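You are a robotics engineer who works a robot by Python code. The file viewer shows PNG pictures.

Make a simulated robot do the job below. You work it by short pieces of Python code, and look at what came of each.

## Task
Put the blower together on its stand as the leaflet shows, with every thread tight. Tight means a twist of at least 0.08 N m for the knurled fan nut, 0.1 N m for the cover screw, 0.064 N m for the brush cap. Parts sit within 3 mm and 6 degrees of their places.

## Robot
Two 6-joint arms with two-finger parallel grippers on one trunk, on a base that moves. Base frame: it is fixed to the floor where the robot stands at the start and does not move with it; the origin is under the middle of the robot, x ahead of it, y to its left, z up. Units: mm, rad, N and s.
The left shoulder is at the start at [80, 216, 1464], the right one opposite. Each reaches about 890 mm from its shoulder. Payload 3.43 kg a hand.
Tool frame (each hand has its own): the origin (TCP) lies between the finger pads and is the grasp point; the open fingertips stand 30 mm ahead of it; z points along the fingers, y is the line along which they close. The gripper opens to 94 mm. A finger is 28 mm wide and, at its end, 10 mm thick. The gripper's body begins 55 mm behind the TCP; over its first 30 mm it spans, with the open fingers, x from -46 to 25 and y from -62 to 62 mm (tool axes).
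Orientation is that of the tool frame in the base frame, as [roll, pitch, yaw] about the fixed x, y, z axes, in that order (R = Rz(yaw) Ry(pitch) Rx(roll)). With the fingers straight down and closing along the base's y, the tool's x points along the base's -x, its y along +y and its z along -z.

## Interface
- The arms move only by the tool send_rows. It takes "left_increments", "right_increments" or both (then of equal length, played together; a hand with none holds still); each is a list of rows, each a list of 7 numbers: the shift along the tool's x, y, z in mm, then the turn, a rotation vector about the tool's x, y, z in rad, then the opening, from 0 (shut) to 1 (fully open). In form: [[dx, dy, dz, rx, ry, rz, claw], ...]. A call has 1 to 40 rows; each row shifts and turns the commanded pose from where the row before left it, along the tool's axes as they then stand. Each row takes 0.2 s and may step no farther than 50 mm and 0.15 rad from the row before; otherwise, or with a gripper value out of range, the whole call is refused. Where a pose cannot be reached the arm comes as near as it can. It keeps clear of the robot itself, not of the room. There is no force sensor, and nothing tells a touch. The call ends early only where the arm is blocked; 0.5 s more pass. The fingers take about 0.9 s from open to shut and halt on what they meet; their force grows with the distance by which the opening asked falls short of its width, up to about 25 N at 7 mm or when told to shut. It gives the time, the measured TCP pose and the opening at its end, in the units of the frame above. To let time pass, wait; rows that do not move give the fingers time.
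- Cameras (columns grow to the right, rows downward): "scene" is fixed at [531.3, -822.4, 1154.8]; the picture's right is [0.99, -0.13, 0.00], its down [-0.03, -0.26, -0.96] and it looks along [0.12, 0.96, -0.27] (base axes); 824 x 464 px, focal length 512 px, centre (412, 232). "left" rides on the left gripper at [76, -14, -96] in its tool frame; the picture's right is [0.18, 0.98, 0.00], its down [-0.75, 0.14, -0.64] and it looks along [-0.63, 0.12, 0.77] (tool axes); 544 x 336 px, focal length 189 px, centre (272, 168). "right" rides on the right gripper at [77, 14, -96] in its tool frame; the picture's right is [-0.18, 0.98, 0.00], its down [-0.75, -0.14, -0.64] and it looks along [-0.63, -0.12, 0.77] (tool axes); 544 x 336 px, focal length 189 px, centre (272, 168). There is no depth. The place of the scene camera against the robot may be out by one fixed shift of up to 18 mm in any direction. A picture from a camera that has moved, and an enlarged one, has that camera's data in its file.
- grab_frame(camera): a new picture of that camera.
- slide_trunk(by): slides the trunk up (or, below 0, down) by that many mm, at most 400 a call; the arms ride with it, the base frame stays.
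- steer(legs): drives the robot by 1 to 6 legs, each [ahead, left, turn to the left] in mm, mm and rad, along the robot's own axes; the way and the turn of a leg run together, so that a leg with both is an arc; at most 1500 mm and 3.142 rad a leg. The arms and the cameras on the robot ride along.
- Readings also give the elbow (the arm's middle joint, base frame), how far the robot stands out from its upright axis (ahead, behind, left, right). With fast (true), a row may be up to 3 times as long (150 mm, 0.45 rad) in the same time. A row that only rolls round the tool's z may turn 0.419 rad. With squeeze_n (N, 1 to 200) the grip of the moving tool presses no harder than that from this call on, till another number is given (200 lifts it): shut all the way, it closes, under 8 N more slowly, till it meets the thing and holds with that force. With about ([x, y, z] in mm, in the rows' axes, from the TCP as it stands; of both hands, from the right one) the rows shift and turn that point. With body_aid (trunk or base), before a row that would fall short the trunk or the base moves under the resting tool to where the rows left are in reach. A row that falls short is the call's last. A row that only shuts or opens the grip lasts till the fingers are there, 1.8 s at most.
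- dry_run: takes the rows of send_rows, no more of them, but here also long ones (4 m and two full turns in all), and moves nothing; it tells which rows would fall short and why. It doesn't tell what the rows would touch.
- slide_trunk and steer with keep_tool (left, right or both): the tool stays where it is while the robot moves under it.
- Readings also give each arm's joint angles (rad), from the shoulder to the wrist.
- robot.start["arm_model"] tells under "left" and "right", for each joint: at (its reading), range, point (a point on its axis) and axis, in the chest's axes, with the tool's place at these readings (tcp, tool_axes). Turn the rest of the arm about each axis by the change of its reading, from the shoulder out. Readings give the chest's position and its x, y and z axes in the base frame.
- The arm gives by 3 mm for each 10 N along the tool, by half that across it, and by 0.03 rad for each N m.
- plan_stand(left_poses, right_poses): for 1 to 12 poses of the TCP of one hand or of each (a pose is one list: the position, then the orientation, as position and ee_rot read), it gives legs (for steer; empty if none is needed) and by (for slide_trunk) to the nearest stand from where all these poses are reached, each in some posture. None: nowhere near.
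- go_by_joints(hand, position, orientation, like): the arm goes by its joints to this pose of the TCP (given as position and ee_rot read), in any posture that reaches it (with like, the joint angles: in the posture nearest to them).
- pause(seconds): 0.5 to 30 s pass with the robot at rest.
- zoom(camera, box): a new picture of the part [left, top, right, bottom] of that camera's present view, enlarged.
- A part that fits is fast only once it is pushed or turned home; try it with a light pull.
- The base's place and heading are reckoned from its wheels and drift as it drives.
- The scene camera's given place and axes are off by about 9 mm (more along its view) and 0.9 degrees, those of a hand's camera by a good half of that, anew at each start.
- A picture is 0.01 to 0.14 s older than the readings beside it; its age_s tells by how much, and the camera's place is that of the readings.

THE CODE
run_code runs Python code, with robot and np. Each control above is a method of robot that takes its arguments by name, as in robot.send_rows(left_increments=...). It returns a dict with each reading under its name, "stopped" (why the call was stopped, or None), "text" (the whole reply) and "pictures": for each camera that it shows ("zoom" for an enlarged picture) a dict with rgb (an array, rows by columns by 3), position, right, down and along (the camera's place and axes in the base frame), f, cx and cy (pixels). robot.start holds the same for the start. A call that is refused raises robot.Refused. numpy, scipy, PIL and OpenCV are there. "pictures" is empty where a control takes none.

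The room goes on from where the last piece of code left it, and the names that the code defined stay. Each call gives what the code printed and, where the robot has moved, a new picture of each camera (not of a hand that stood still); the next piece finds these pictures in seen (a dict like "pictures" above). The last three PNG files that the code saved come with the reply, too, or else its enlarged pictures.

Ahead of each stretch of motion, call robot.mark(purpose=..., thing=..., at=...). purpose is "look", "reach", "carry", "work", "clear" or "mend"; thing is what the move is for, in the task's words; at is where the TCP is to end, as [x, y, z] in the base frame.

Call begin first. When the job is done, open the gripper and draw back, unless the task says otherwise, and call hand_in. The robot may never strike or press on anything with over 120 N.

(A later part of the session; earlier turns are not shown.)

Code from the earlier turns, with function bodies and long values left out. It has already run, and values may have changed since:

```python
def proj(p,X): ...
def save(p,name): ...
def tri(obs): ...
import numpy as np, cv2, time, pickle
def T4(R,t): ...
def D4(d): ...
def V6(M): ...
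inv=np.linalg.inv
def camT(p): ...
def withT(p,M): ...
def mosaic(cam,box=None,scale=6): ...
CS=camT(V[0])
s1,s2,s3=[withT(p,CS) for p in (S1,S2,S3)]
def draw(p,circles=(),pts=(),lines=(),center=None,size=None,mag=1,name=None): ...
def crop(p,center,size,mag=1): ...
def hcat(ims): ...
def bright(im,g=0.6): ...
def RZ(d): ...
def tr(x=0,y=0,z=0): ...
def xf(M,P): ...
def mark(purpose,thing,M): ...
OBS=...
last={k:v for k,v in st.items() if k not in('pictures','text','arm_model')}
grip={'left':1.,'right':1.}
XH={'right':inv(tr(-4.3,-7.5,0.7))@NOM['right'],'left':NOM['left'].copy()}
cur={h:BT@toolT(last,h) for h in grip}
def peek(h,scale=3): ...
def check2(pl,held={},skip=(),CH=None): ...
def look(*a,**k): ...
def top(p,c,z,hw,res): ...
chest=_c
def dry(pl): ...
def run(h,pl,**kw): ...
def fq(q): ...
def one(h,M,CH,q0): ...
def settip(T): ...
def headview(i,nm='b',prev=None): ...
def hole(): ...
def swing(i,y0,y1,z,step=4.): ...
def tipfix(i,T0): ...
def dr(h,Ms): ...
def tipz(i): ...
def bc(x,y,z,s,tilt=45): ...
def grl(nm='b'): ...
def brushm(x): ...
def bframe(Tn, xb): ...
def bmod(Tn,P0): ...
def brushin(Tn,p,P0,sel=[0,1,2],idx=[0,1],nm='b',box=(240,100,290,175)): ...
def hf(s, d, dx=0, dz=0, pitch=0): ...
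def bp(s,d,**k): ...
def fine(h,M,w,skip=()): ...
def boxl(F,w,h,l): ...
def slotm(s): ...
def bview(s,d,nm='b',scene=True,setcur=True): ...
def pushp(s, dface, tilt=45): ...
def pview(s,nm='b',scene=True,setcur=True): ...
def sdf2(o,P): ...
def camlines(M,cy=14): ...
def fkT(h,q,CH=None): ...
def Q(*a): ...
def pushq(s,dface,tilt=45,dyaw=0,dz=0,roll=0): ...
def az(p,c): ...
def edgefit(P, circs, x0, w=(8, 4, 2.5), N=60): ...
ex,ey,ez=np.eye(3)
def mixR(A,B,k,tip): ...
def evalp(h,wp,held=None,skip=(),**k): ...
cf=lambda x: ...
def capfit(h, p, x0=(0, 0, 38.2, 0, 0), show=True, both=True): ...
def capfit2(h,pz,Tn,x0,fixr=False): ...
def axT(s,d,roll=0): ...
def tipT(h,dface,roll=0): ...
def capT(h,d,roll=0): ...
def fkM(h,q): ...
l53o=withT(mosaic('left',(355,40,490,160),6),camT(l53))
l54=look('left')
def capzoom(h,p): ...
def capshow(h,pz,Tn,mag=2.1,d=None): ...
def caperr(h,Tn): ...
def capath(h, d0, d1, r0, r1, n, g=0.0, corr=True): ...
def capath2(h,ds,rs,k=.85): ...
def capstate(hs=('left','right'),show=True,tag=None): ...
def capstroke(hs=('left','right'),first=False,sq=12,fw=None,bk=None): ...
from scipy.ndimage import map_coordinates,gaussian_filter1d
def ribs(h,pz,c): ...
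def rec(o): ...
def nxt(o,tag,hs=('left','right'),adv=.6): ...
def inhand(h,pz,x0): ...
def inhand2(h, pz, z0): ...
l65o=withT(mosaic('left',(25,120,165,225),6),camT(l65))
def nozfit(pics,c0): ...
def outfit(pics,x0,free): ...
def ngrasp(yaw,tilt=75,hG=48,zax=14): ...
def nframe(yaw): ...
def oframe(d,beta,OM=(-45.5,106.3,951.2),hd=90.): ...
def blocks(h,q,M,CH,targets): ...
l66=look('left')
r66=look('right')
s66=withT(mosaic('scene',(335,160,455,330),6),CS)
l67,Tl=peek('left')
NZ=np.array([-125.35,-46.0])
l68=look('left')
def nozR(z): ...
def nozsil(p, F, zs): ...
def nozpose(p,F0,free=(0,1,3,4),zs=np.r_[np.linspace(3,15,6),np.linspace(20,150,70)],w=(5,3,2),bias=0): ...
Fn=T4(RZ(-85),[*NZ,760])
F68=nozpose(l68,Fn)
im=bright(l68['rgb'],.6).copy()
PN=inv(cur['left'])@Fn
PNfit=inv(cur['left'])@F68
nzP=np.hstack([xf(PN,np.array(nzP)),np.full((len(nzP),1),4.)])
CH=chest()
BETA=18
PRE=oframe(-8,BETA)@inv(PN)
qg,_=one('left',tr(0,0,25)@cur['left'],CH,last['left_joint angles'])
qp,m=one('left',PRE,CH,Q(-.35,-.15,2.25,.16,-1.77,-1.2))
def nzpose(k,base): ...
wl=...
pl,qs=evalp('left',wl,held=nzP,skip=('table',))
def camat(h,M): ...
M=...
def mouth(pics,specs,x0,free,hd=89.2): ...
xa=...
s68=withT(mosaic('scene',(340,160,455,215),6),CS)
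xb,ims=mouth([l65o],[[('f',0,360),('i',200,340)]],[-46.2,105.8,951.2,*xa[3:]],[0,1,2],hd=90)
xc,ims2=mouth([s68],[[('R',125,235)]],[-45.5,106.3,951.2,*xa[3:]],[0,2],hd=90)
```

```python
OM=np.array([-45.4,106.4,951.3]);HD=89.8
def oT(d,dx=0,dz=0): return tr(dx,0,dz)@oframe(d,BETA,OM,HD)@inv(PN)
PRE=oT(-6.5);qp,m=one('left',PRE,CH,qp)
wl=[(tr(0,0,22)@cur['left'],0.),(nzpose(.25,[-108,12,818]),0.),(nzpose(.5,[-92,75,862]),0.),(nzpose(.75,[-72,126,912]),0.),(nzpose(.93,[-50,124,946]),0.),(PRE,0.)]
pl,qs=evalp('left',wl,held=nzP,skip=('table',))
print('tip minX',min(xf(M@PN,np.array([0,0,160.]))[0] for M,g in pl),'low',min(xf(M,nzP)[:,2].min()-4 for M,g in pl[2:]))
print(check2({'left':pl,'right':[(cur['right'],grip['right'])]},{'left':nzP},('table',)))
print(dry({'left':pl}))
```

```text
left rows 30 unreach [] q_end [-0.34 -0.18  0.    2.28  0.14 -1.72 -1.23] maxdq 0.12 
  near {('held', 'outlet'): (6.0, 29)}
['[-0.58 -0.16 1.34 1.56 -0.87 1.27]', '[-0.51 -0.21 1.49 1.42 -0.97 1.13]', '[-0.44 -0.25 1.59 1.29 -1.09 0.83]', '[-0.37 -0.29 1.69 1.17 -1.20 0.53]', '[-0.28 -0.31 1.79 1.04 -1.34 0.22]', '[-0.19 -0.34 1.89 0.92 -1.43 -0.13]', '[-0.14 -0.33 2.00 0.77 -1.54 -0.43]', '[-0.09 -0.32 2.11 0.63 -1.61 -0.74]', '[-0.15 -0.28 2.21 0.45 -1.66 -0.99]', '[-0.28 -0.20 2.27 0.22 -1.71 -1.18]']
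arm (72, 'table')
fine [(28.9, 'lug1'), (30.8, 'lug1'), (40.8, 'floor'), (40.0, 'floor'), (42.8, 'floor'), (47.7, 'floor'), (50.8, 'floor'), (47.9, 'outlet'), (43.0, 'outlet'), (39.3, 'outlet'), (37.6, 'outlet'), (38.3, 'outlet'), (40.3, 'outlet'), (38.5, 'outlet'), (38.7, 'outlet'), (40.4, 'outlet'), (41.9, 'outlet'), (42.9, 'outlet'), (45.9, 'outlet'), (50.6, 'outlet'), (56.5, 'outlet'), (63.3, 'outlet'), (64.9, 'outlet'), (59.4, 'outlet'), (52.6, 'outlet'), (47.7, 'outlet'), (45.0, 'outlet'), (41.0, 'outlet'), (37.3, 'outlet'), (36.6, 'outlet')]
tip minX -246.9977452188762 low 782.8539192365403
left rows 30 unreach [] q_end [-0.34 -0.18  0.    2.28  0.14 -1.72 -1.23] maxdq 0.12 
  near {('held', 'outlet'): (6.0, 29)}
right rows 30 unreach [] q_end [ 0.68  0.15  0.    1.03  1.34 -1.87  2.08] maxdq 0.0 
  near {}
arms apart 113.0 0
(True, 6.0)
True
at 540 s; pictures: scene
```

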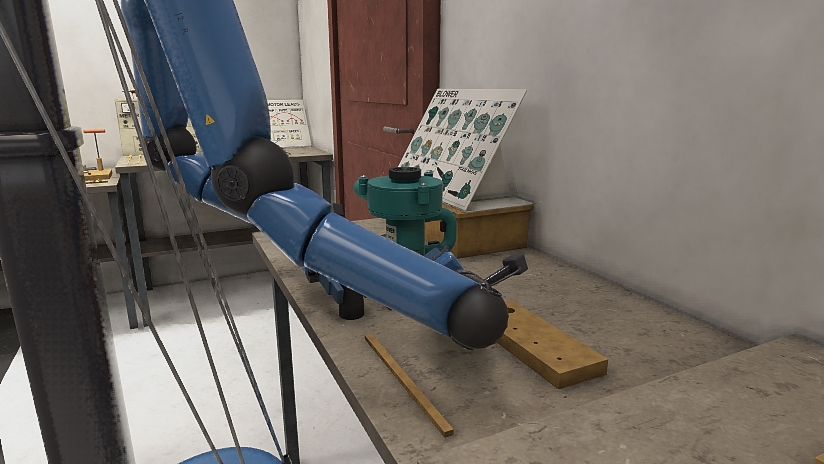

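```python
mark('carry','nozzle',oT(17))
r=run('left',pl)
def nozstate(tag,setcur=True):
    if setcur: p_=look('left');Tn=cur['left']
    else: p_,Tn=peek('left')
    Ff=nozpose(p_,Tn@PNfit,zs=np.linspace(45,150,70))
    F=Ff@inv(PNfit)@PN
    O=oframe(0,0,OM,HD)
    for nm,F_ in (('rigid',Tn@PN),('fitted',F)):
        print(nm,'rim - mouth',(F_[:3,3]-OM).round(2),'heading %.2f elev %.2f'%(np.degrees(np.arctan2(F_[1,2],F_[0,2])),np.degrees(np.arcsin(F_[2,2]))))
    print('w',last['left_grip_width'])
    sc=withT(mosaic('scene',(325,160,385,210),6),CS);globals()['l'+tag]=p_;globals()['s'+tag]=sc
    a=RZ(HD)@ex
    im=draw(sc,circles=[(OM-.9*a,17.95,a),(F[:3,3],22,F[:3,2])],center=OM+[-10,10,0],size=200,mag=4.5)
    save(hcat([bright(im,.55),bright(crop(p_,F[:3,3]+[0,20,0],450,2)['rgb'],.55)]),'b');return F,sc,Tn
F,sc,Tn=nozstate('70')
```

```text
t 546.1 left read p=[-48.01 163.67 964.37] zaxis=[ 0.29  -0.251 -0.923] yaw=-90.07 w 39.8
loc n 881 med 0.043 sd [0.01 0.01 0.01]
left seen p=[-47.91 164.24 965.27] zaxis=[ 0.291 -0.249 -0.923] yaw=-90.18 diff(tool) [-0.36  1.68 -0.02] [ 0.006  0.005 -0.001]
nozzle offset [-1.22  0.2   0.1   0.71] n 92 med 0.09
rigid rim - mouth [1.56 6.23 0.33] heading 89.86 elev 0.30
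fitted rim - mouth [1.   6.21 1.43] heading 89.55 elev -0.34
w 39.8
at 546 s; pictures: scene, left, a.png, b.png
```

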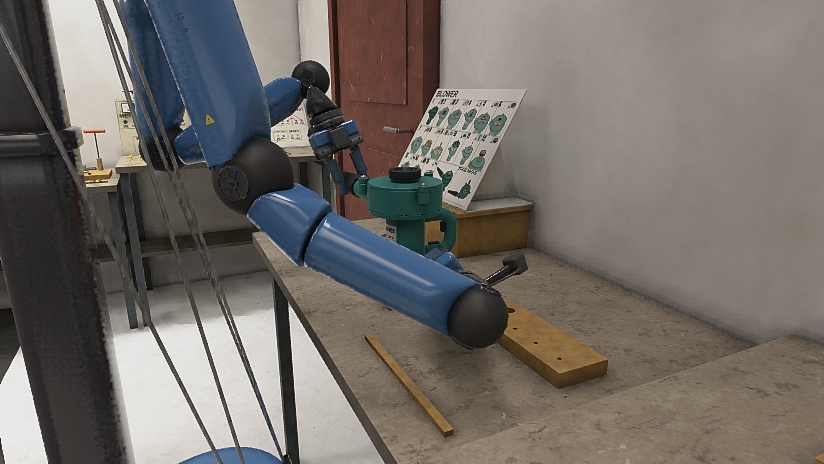

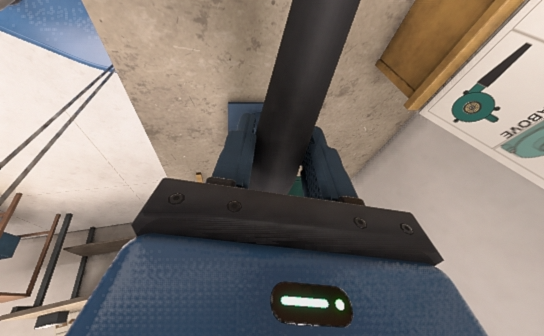

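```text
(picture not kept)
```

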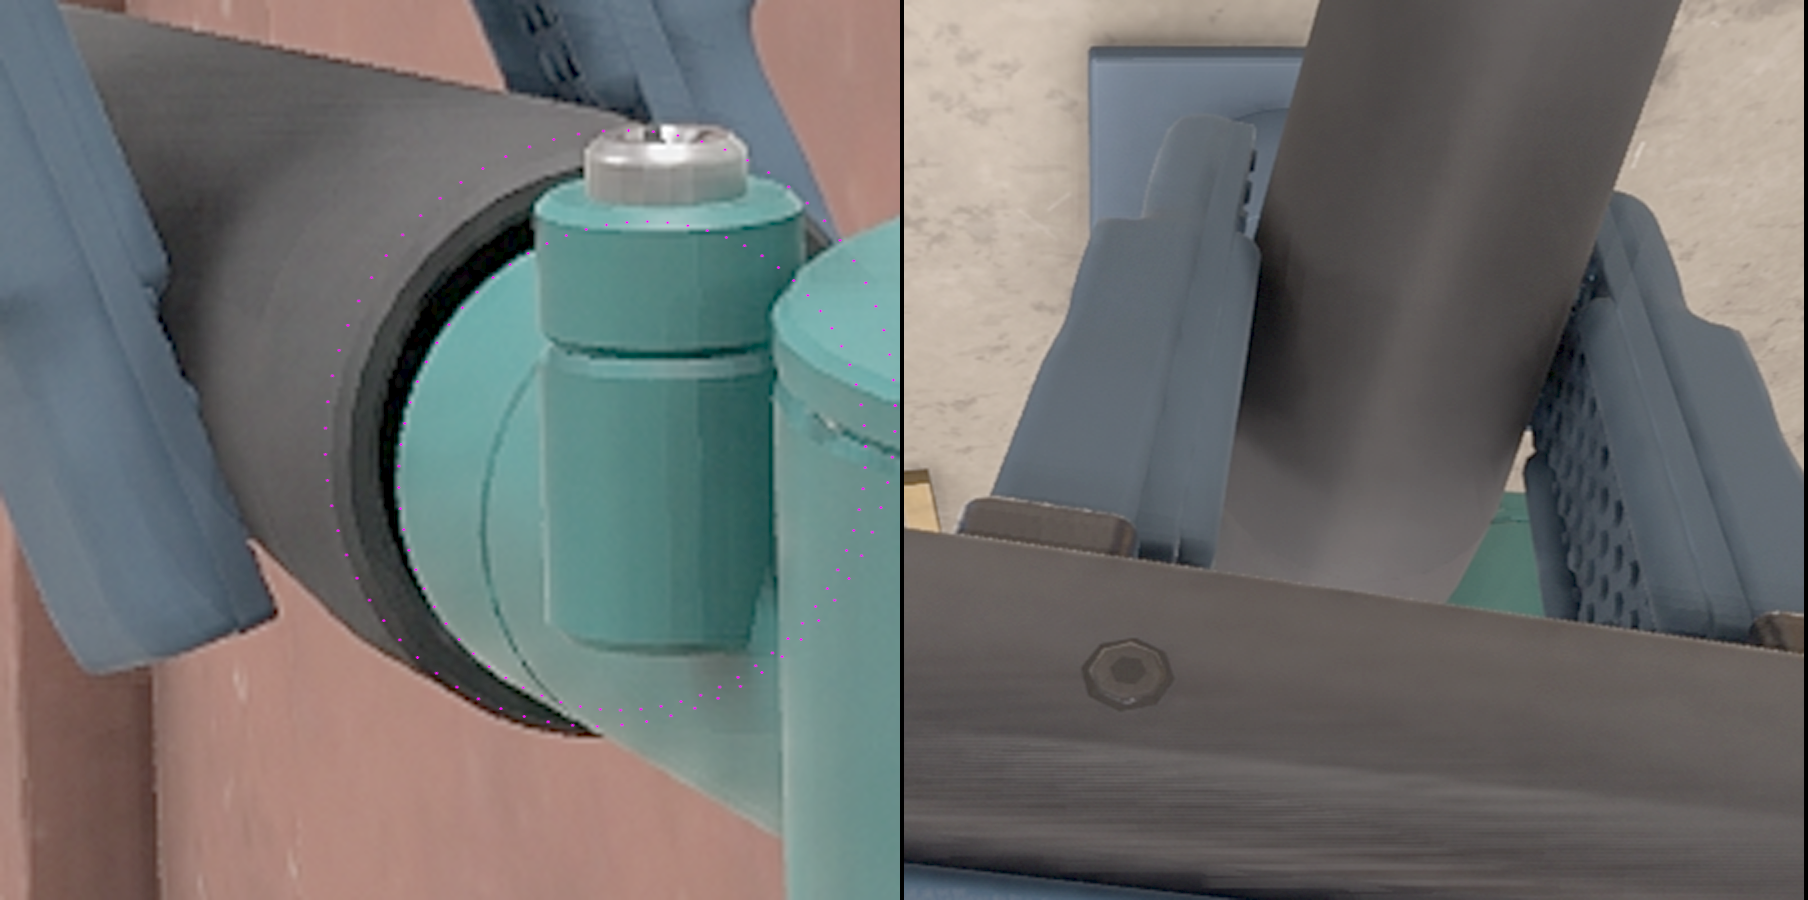

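```python
def rims(sc,Y,x0,show=True,out=True):
    a=RZ(HD)@ex;e1=np.cross(a,ez)
    xo_=edgefit([sc],lambda x:[(0,np.array([x[0],OM[1],x[1]])-.9*a,17.95,e1,ez,128,200)],[OM[0],OM[2]],w=(2.5,2,1.5)) if out else OM[[0,2]]
    cf=lambda x:[(0,[x[0],Y,x[1]],x[2],e1,ez,115,180),(0,[x[0],Y,x[1]],x[3],e1,ez,115,225),(0,[x[0],Y+.7,x[1]],22,e1,ez,228,262)]
    xn_=edgefit([sc],cf,x0,w=(2.5,2,1.5))
    print('nozzle - outlet: X %.2f z %.2f'%(xn_[0]-xo_[0],xn_[1]-xo_[1]))
    im=draw(sc,circles=[(c,r,a) for _,c,r,*_2 in cf(xn_)]+[(np.array([xo_[0],OM[1],xo_[1]])-.9*a,17.95,a)],center=OM+[-10,10,0],size=170,mag=5.3)
    save(bright(im,.5),'b');return xo_,xn_
Fr=cur['left']@PN
xo_,xn_=rims(sc,Fr[1,3],[Fr[0,3],Fr[2,3],19,21.3])
```

```text
fit [-45.55 951.3 ] sd [0.01 0.02] med 0.1
fit [-43.66 951.53  18.86  21.  ] sd [0.06 0.03 0.06 0.05] med 0.19
nozzle - outlet: X 1.89 z 0.23
at 546 s; pictures: b.png
```

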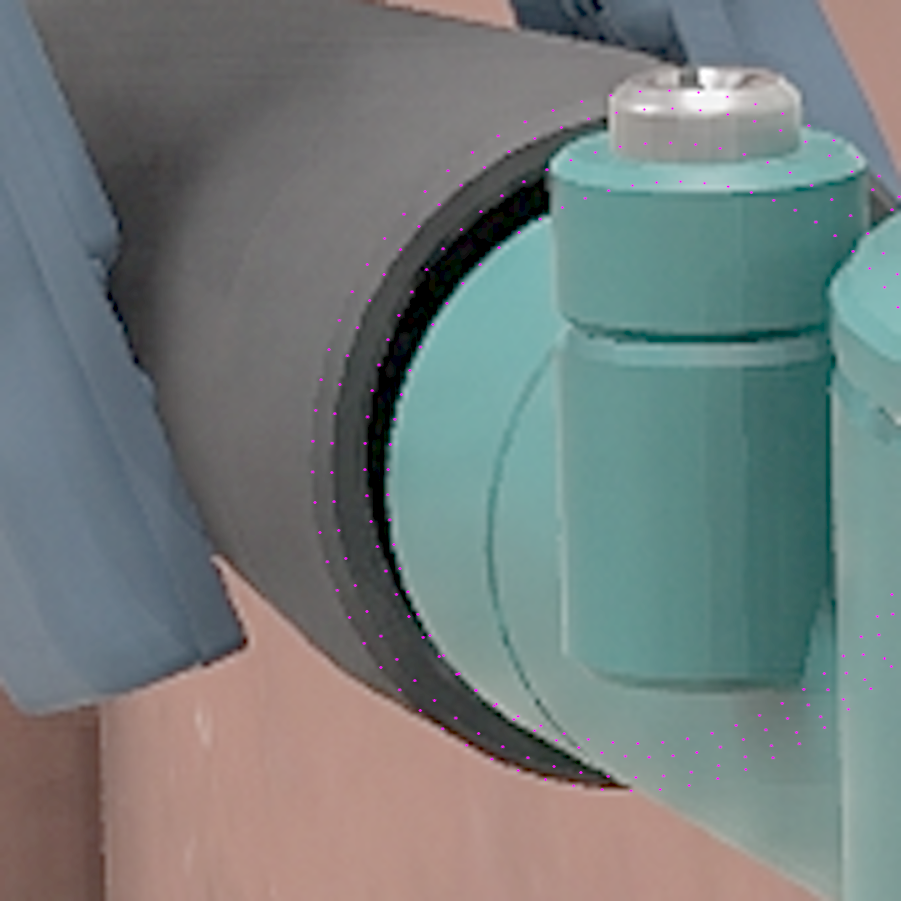

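```python
OM=np.array([-45.55,106.4,951.3])
pl=[(oT(-5.3,dx=.7,dz=.1),0.),(oT(-3.5,dx=.05),0.),(oT(-1.5,dx=.05),0.),(oT(.7,dx=.05),0.),(oT(2.7,dx=.05),0.),(oT(4,dx=.05),0.)]
if dry({'left':pl}): run('left',pl)
F,sc,Tn=nozstate('71',setcur=False)
```

```text
t 547.7 left read p=[-49.21 155.34 964.58] zaxis=[ 0.299 -0.26  -0.918] yaw=-90.33 w 39.8
loc n 915 med 0.044 sd [0.01 0.01 0.01]
left seen p=[-49.59 154.63 964.12] zaxis=[ 0.299 -0.258 -0.919] yaw=-90.38 diff(tool) [ 0.66 -0.16  0.35] [-0.002 -0.003  0.005]
nozzle offset [-1.39  0.21  0.1   0.85] n 95 med 0.1
rigid rim - mouth [-0.16 -3.49 -0.44] heading 89.53 elev -0.09
fitted rim - mouth [-0.79 -3.49  0.81] heading 89.16 elev -0.86
w 39.8
at 548 s; pictures: scene, left, a.png, b.png
```

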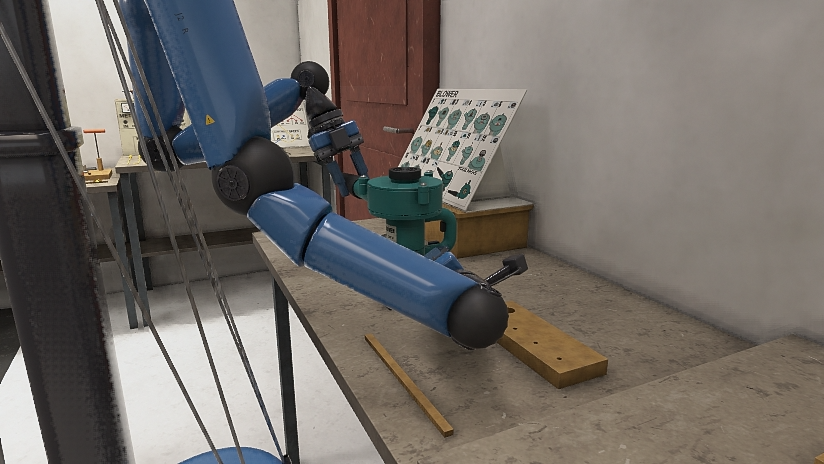

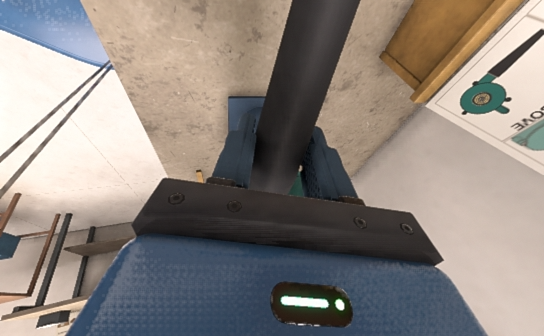

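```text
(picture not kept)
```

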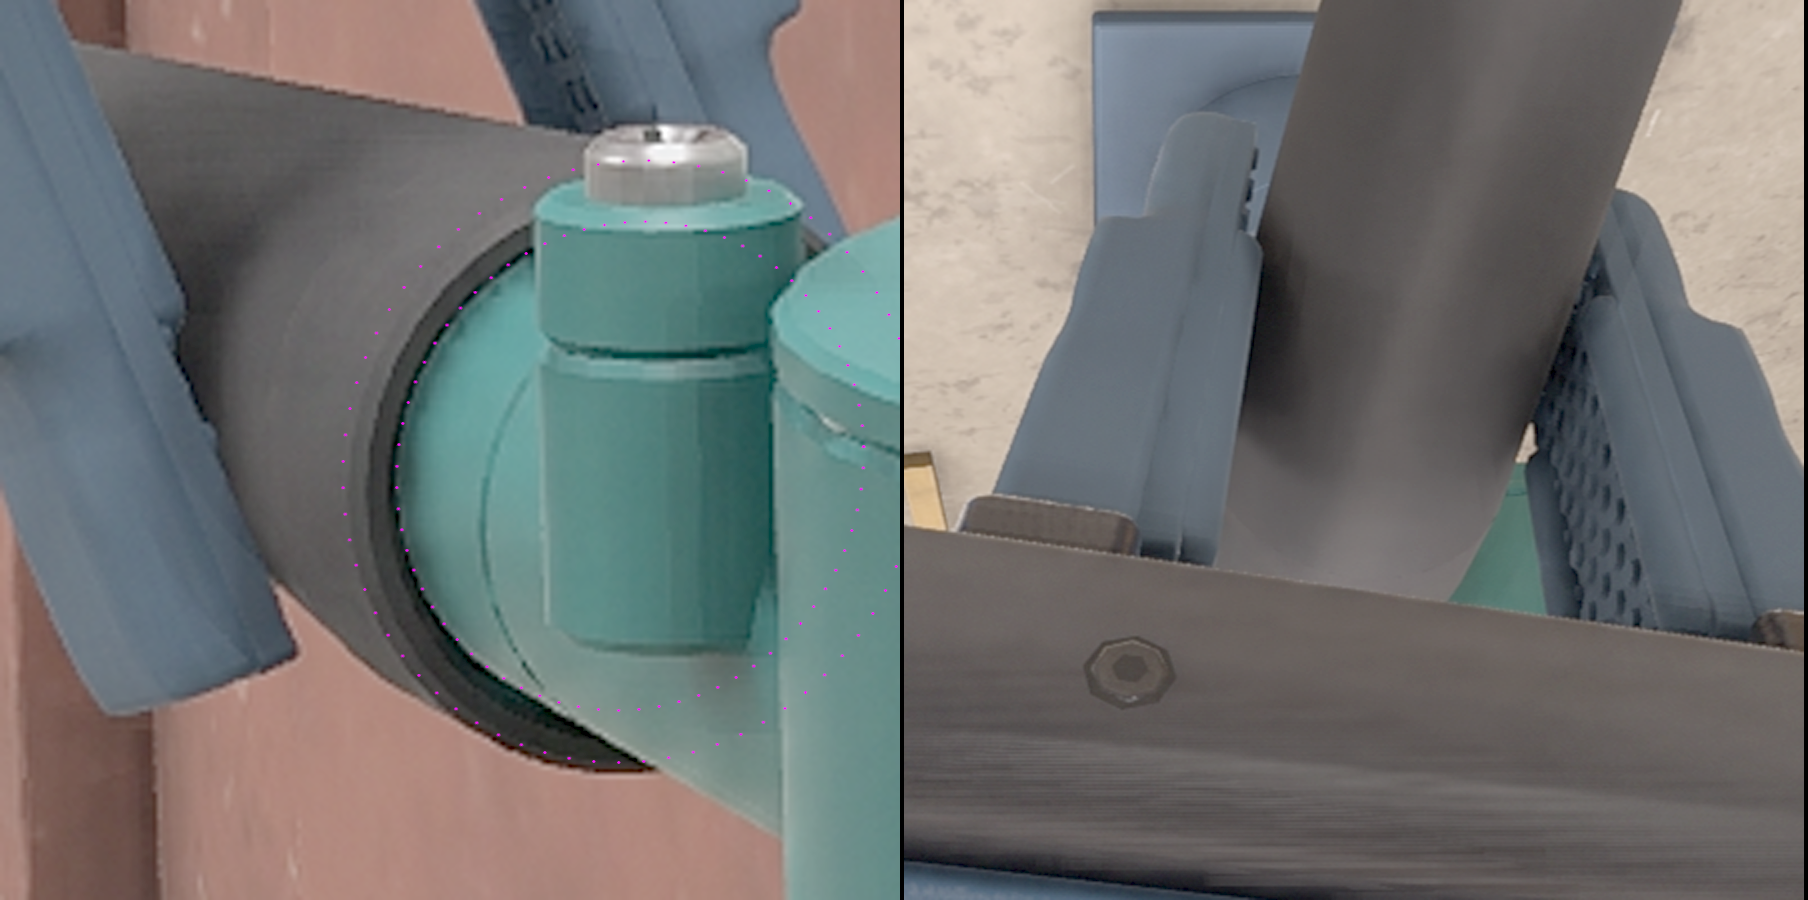

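```python
mark('work','nozzle',oT(19))
pl=[(oT(d,dx=.1,dz=.15),0.) for d in (5.5,8,10.5,13,15,16.3,17)]
if dry({'left':pl}): run('left',pl)
F,sc,Tn=nozstate('72',setcur=False)
def shift(a,b,box):
    A=a['rgb'].astype(np.float32).mean(2)[box[1]:box[3],box[0]:box[2]];B=b['rgb'].astype(np.float32).mean(2)[box[1]-15:box[3]+15,box[0]-15:box[2]+15]
    r=cv2.matchTemplate(B,A,cv2.TM_CCOEFF_NORMED);y,x=np.unravel_index(r.argmax(),r.shape)
    f=lambda m,c,p:0.5*(m-p)/(m-2*c+p)
    return np.round([(x-15+f(*r[y,x-1:x+2]))*.31,(y-15+f(*r[y-1:y+2,x]))*.31],2),round(float(r.max()),3)
u,v=proj(s70,np.array([-65.55,39.2,970.])).astype(int);BOX=(u-24,v-20,u+24,v+55)
print('lug shift mm',shift(s70,s71,BOX),shift(s70,s72,BOX))
```

```text
t 549.1 left read p=[-49.6  142.65 963.  ] zaxis=[ 0.298 -0.256 -0.92 ] yaw=-90.44 w 39.8
loc n 953 med 0.044 sd [0.01 0.01 0.01]
left seen p=[-50.4  143.32 964.75] zaxis=[ 0.297 -0.255 -0.92 ] yaw=-90.61 diff(tool) [ 2.1  -0.78 -0.77] [ 0.    -0.001  0.008]
nozzle offset [-1.93  0.24  0.11  1.59] n 94 med 0.1
rigid rim - mouth [ -1.13 -14.78   0.03] heading 89.36 elev 0.10
fitted rim - mouth [ -1.96 -14.79   1.79] heading 88.76 elev -1.39
w 39.8
lug shift mm (array([-0.02,  0.02]), 0.985) (array([0.48, 0.09]), 0.932)
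at 549 s; pictures: scene, left, a.png, b.png
```

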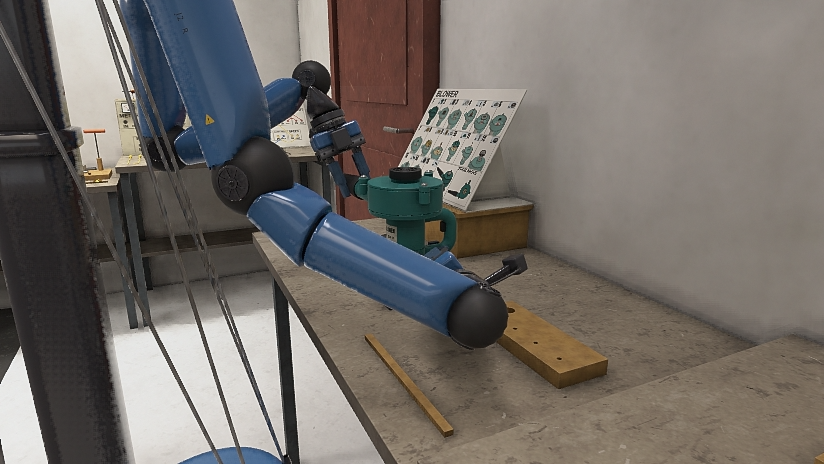

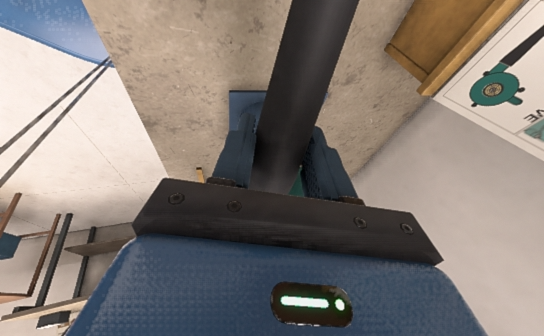

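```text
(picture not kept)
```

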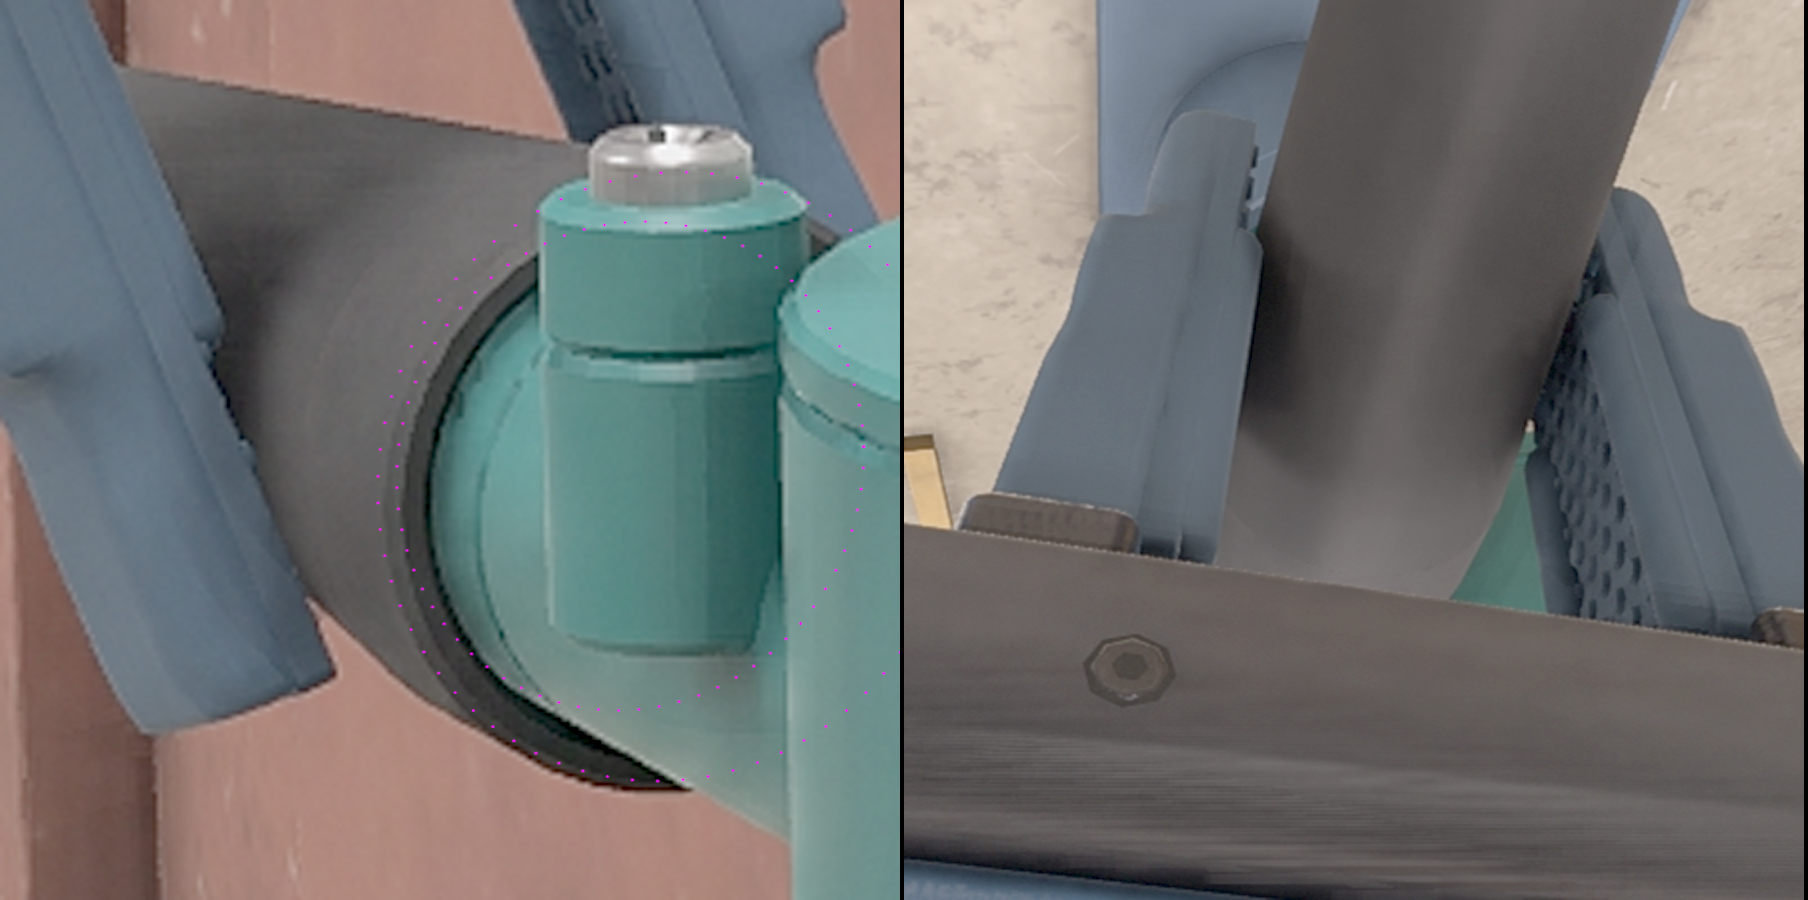

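```python
lf=withT(mosaic('left',(440,10,544,160),6),camT(l72))
save(lf['rgb'],'b')
X_,res=tri([(l70,np.array([473,107])*3.),(l72,np.array([490,89])*3.),(s1 if False else withT(seen['scene'],CS) if False else l71,np.array([478,100])*3.)]);print(X_,res)
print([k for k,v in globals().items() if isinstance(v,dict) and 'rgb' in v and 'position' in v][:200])
```

```text
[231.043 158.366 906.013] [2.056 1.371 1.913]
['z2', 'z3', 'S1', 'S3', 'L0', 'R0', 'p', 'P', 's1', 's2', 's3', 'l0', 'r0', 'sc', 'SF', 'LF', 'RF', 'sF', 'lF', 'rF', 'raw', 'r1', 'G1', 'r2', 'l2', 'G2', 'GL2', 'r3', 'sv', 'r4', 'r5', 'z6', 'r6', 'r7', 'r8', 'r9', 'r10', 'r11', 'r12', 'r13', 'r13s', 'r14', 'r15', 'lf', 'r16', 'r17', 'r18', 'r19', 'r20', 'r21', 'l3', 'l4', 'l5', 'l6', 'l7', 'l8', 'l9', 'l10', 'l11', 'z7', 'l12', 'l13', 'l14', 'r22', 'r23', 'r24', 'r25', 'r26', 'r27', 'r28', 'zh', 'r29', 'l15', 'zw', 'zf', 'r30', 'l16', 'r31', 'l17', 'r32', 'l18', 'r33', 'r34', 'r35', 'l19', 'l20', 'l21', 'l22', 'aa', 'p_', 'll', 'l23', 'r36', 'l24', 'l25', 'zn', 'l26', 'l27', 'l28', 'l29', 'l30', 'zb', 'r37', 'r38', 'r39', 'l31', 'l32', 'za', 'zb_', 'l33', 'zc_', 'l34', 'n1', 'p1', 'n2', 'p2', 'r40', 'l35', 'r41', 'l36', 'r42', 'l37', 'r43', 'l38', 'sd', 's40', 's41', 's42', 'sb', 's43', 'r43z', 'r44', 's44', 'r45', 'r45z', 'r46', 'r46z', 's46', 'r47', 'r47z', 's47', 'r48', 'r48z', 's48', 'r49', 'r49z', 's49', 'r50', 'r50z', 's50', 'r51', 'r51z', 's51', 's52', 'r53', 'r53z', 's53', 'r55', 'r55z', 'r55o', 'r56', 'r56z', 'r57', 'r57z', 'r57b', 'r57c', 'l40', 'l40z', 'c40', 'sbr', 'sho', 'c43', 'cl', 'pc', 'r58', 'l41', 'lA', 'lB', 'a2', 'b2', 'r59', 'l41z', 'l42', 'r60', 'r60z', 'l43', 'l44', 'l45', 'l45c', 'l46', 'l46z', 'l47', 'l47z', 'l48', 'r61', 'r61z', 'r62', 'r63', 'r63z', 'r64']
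at 549 s; pictures: b.png
```

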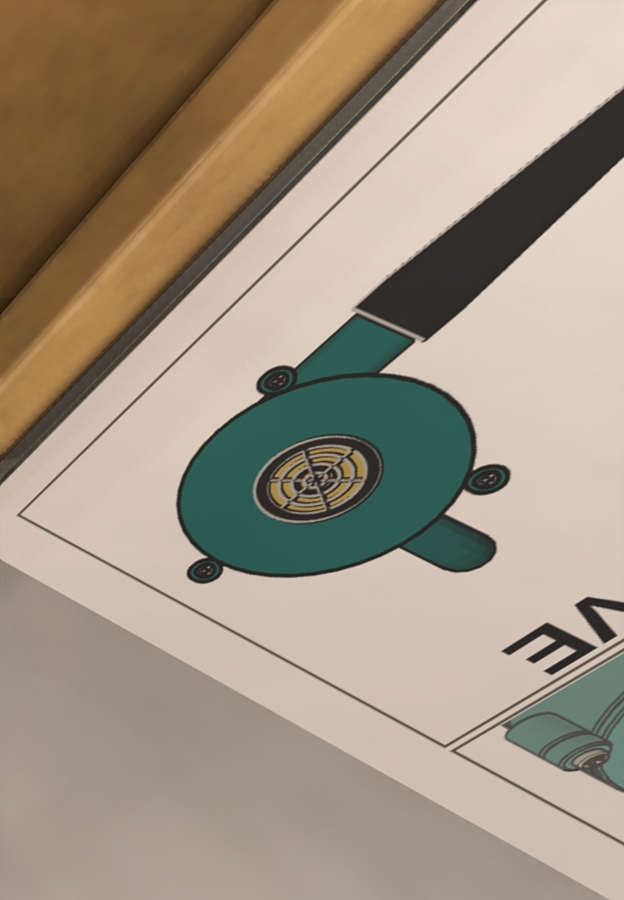

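```python
src=np.float32([[277,381],[205,570.5],[487,480],[318.5,480]]);dst=np.float32([[-65.8,38],[0,-76],[65.8,38],[0,0]])
Hm=cv2.getPerspectiveTransform(src,dst)
print(cv2.perspectiveTransform(np.float32([[[355,311],[425,341],[178,500],[475,440]]]),Hm))
S_=np.array([[4,0,400],[0,-4,640],[0,0,1.]])
im=cv2.warpPerspective(lf['rgb'],S_@Hm,(860,1000),flags=cv2.INTER_CUBIC)
for Y in range(70,131,10): cv2.line(im,(100,640-4*Y),(330,640-4*Y),(255,0,255),1);cv2.putText(im,str(Y),(60,644-4*Y),0,.5,(255,0,255))
cv2.circle(im,(400,640),int(68.4*4),(255,255,0),1)
save(im,'b')
```

```text
[[[-66.714  85.672]
  [-25.624  86.695]
  [-49.156 -44.851]
  [ 41.067  53.574]]]
at 549 s; pictures: b.png
```

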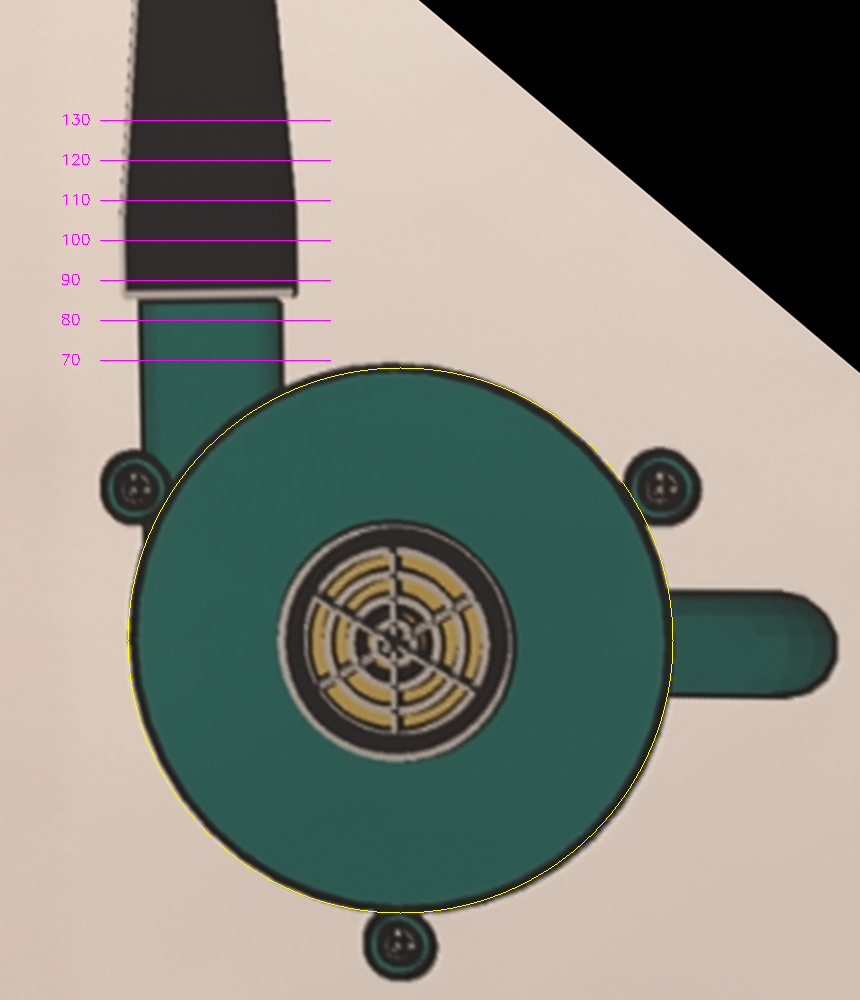

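```python
s73=withT(mosaic('scene',(335,160,455,330),6),CS)
for nm,P_,hw in (('lug1',(-65.55,39.2,972),(24,35)),('lug2',(-1.4,-75.7,972),(35,45)),('lug3',(66,37,985),(24,15)),('grille',(0,0,992),(110,30)),('trigger',(92,0,895),(25,35)),('label',(-35,-12,890),(25,30))):
    u,v=proj(s66,np.array(P_,float)).astype(int);print(nm,shift(s66,s73,(u-hw[0],max(16,v-hw[1]),u+hw[0],v+hw[1])))
r73,Tr=peek('right')
print(V6(inv(camT(r66))@camT(r73)).round(3))
d=np.abs(r73['rgb'].astype(int)-r66['rgb'].astype(int)).sum(2).clip(0,255).astype(np.uint8)
save(np.vstack([r73['rgb'][:560,250:1250],np.dstack([d]*3)[:560,250:1250]]),'b')
save(hcat([top(p_,(0,20),765.9,90,.3) for p_ in (l70,l72)]),'c')
```

```text
lug1 (array([0.5 , 0.05]), 0.96)
lug2 (array([1.62, 0.27]), 0.969)
lug3 (array([-0.12, -0.05]), 0.945)
grille (array([0.55, 0.04]), 0.957)
trigger (array([-0.1 , -0.03]), 0.998)
label (array([0.64, 0.19]), 0.923)
loc n 615 med 0.059 sd [0.01 0.02 0.01]
right seen p=[  -9.66 -163.17  861.51] zaxis=[ 0.304  0.948 -0.089] yaw=-114.98 diff(tool) [ 0.   -0.29  0.34] [-0.001 -0.    -0.   ]
[-0.355 -0.193  0.294 -0.     0.001  0.   ]
at 549 s; pictures: a.png, b.png, c.png
```

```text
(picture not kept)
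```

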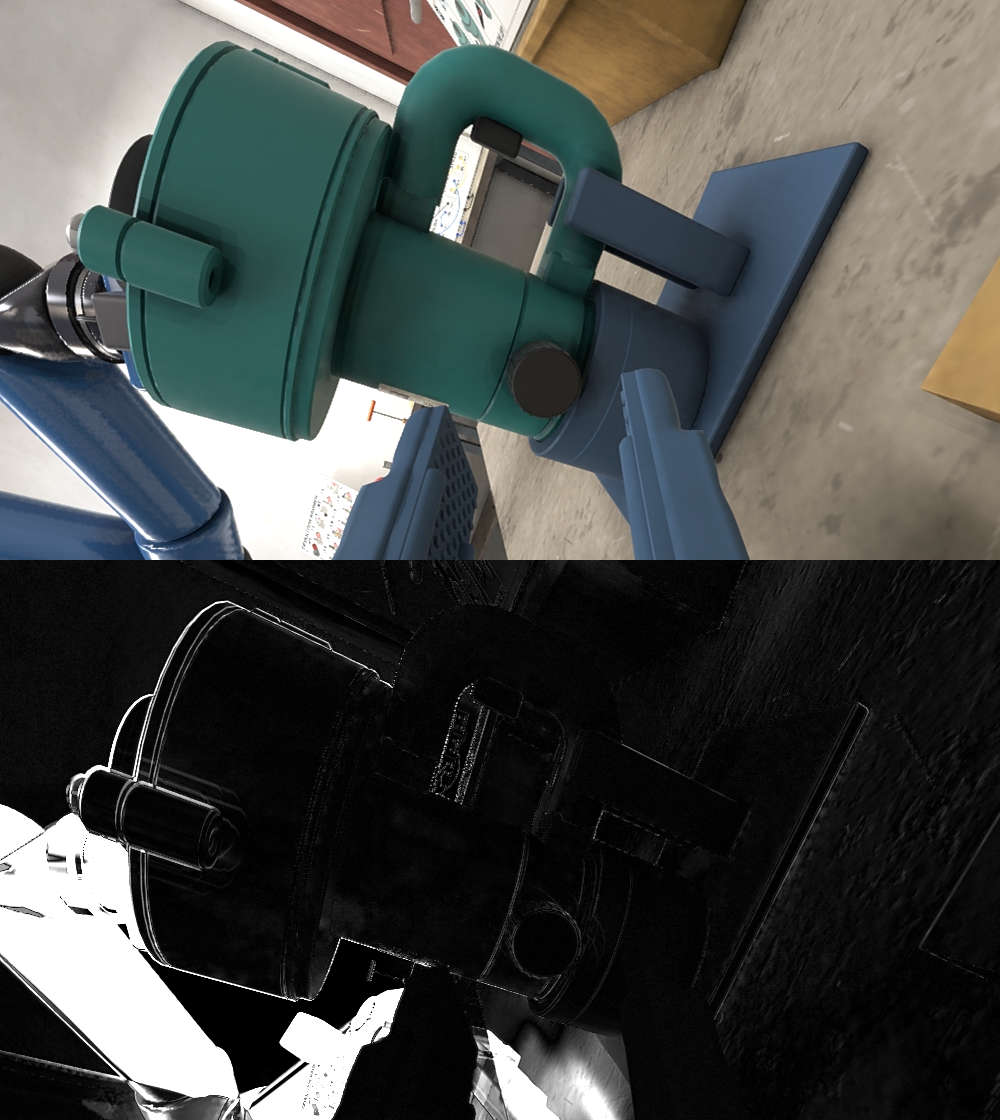

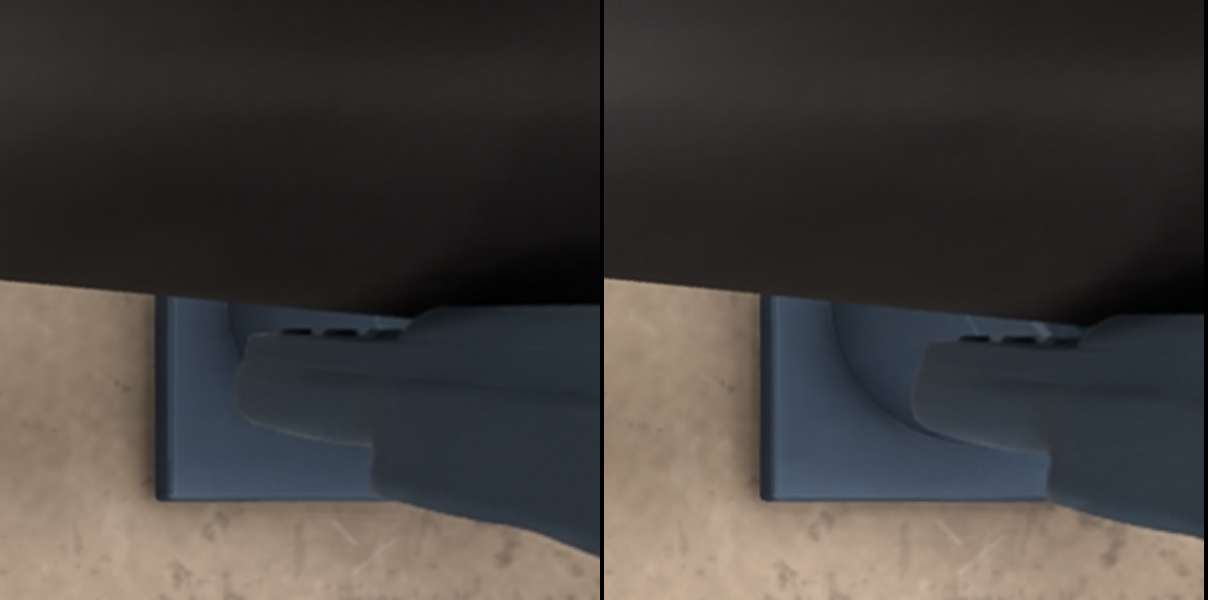

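```python
def oT2(d,k=1): return oframe(d,BETA,OM+[-1.2*k,0,.1],HD+.7*k)@inv(PN)
def engage(sc):
    # picture distance between the socket's inner edge and the groove, on the outlet's side
    g=sc['rgb'].astype(float);u,v=proj(sc,np.array([-63.,92,951.3]));row=g[int(v)-1:int(v)+2].mean(0);u=int(u)
    return np.round(row[u-22:u+22,1]).astype(int)
pl=[(oT2(18,.5),0.),(oT2(19.3),0.),(oT2(20.5),0.)]
if dry({'left':pl}): run('left',pl)
F,sc,Tn=nozstate('74',setcur=False)
print('lug shift mm',shift(s70,s74,BOX));print(engage(s71));print(engage(s72));print(engage(s74))
```

```text
t 549.9 left read p=[-51.88 140.13 965.8 ] zaxis=[ 0.302 -0.25  -0.92 ] yaw=-89.43 w 39.8
loc n 918 med 0.045 sd [0.01 0.01 0.01]
left seen p=[-51.63 140.97 965.94] zaxis=[ 0.302 -0.249 -0.92 ] yaw=-89.54 diff(tool) [ 3.02  0.07 -2.06] [-0.003  0.002  0.002]
nozzle offset [-1.87  0.24  0.11  1.65] n 93 med 0.09
rigid rim - mouth [ -1.37 -17.04   1.19] heading 90.44 elev 0.12
fitted rim - mouth [ -2.18 -17.07   2.9 ] heading 89.82 elev -1.41
w 39.8
lug shift mm (array([ 0.92, -0.11]), 0.961)
[ 33  15  18  19  19  14  10   3  43  39  44  55  63  72  77  81  87  91  93  94  94  96  96  96 100  84  68  99 102 102 103 103 103 104 103 105 105 105 104
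 119 105  92  90  88]
[ 39  41  41  42  35  32  34  35  23  17  18  18  20   7   7  35  39  44  52  61  68  76  77  80  76  72  97  97  99 100 100 101 102 103 105 103 104 105 104
 101 130 108  99  97]
[ 39  38  38  38  38  40  36  33  35  37  23  17  19  19  19   8   7  32  33  38  50  56  60  65  72  73  75  91  89  91  93  94  96  96  98  98  99 101 102
 102 100 113 106  90]
at 550 s; pictures: scene, a.png, b.png
```

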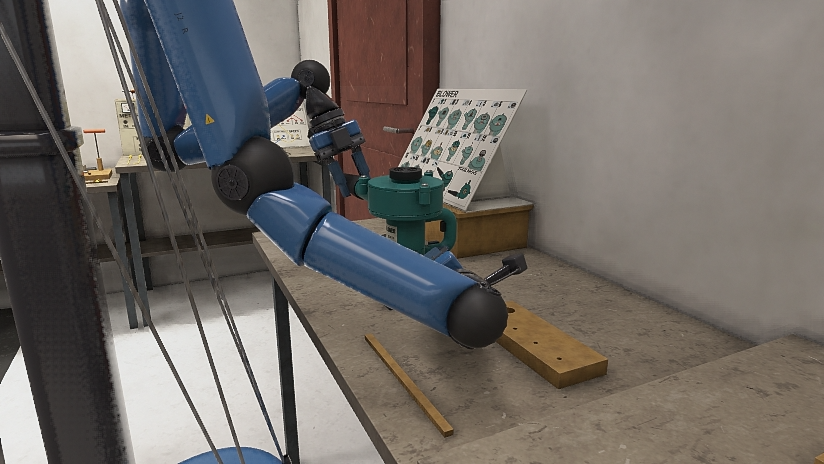

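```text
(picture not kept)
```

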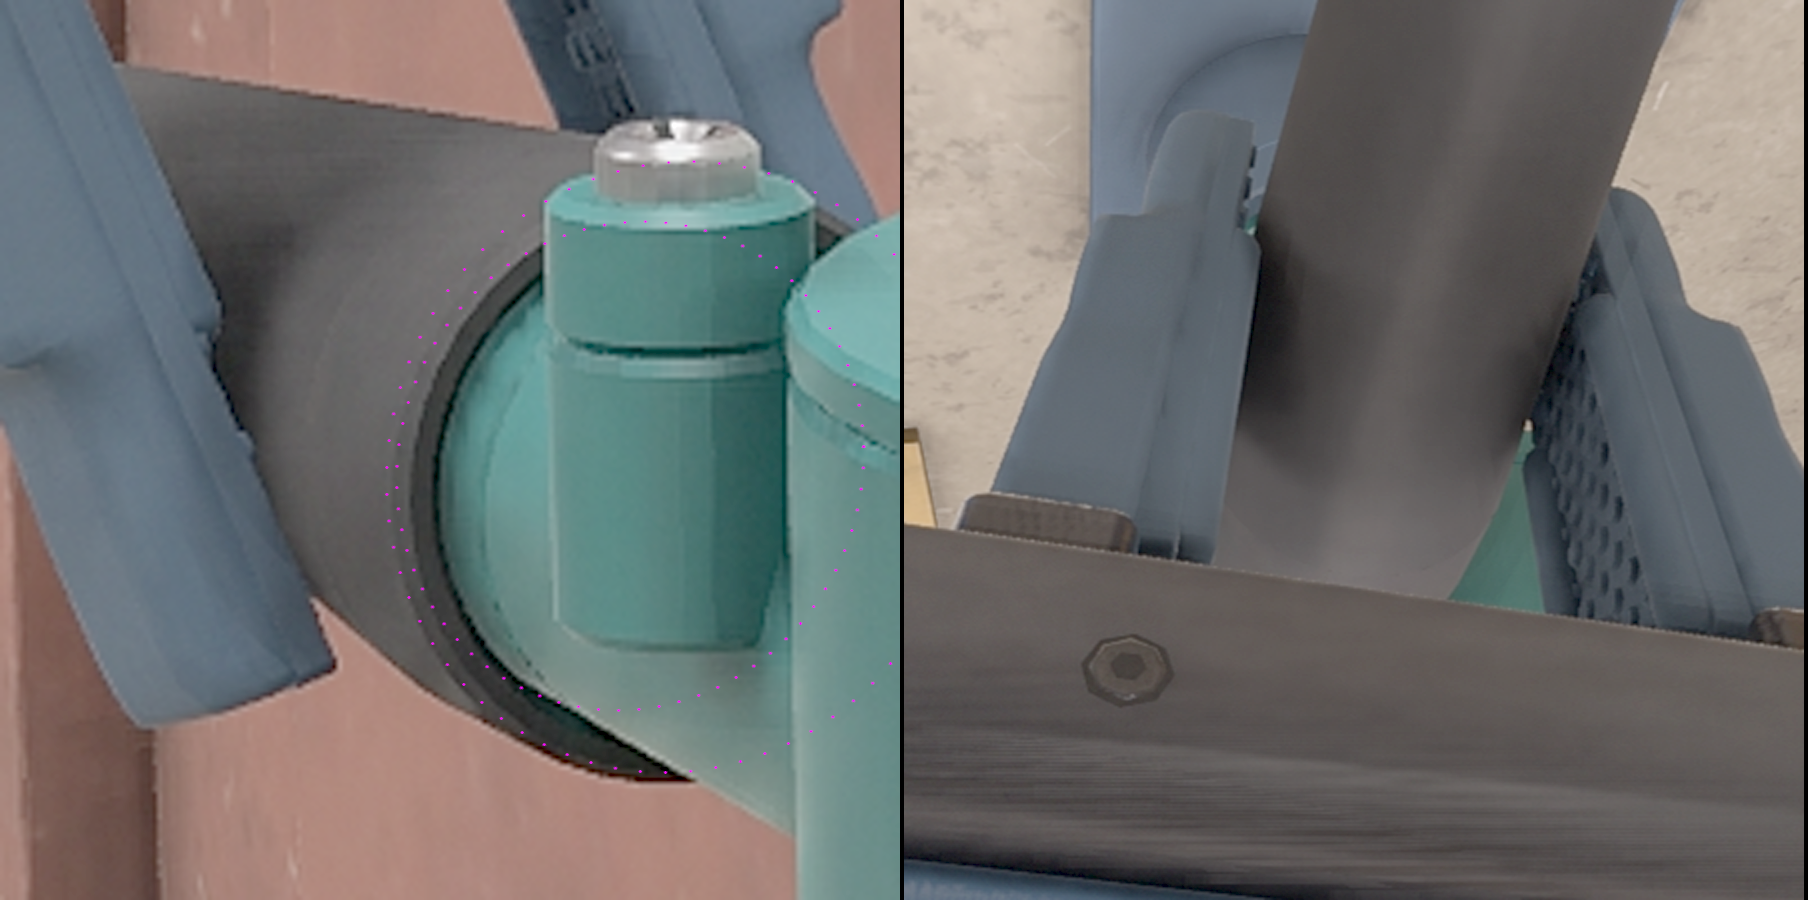

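```python
s75=withT(mosaic('scene',(335,160,455,330),6),CS)
for nm,P_,hw in (('lug1',(-65.55,39.2,972),(24,35)),('lug2',(-1.4,-75.7,972),(35,45)),('lug3',(66,37,985),(24,15)),('grille',(0,0,992),(110,30)),('trigger',(92,0,895),(25,35)),('label',(-35,-12,890),(25,30)),('post',(82,20,862),(30,10))):
    u,v=proj(s66,np.array(P_,float)).astype(int);print(nm,shift(s66,s75,(u-hw[0],max(16,v-hw[1]),u+hw[0],v+hw[1])))
r75,Tr=peek('right')
d=np.abs(r75['rgb'].astype(int)-r73['rgb'].astype(int)).sum(2).clip(0,255).astype(np.uint8)
print(V6(inv(camT(r73))@camT(r75)).round(3))
save(np.vstack([r75['rgb'][:560,250:1250],np.dstack([d]*3)[:560,250:1250]]),'b')
save(hcat([bright(top(p_,(-45,50),765.9,25,.1),.6) for p_ in (l70,l72,l74)]),'c')
```

```text
lug1 (array([ 0.91, -0.14]), 0.949)
lug2 (array([2.45, 1.23]), 0.968)
lug3 (array([ 0.25, -0.54]), 0.876)
grille (array([1.25, 0.15]), 0.916)
trigger (array([ 0.15, -0.43]), 0.997)
label (array([0.95, 0.27]), 0.931)
post (array([-0.05, -0.14]), 0.972)
loc n 614 med 0.059 sd [0.01 0.02 0.01]
right seen p=[  -9.53 -162.6   861.58] zaxis=[ 0.304  0.948 -0.089] yaw=-115.02 diff(tool) [ 0.03 -0.41  0.92] [-0.001 -0.001 -0.   ]
[-0.179 -0.409  0.433 -0.     0.     0.   ]
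at 550 s; pictures: a.png, b.png, c.png
```

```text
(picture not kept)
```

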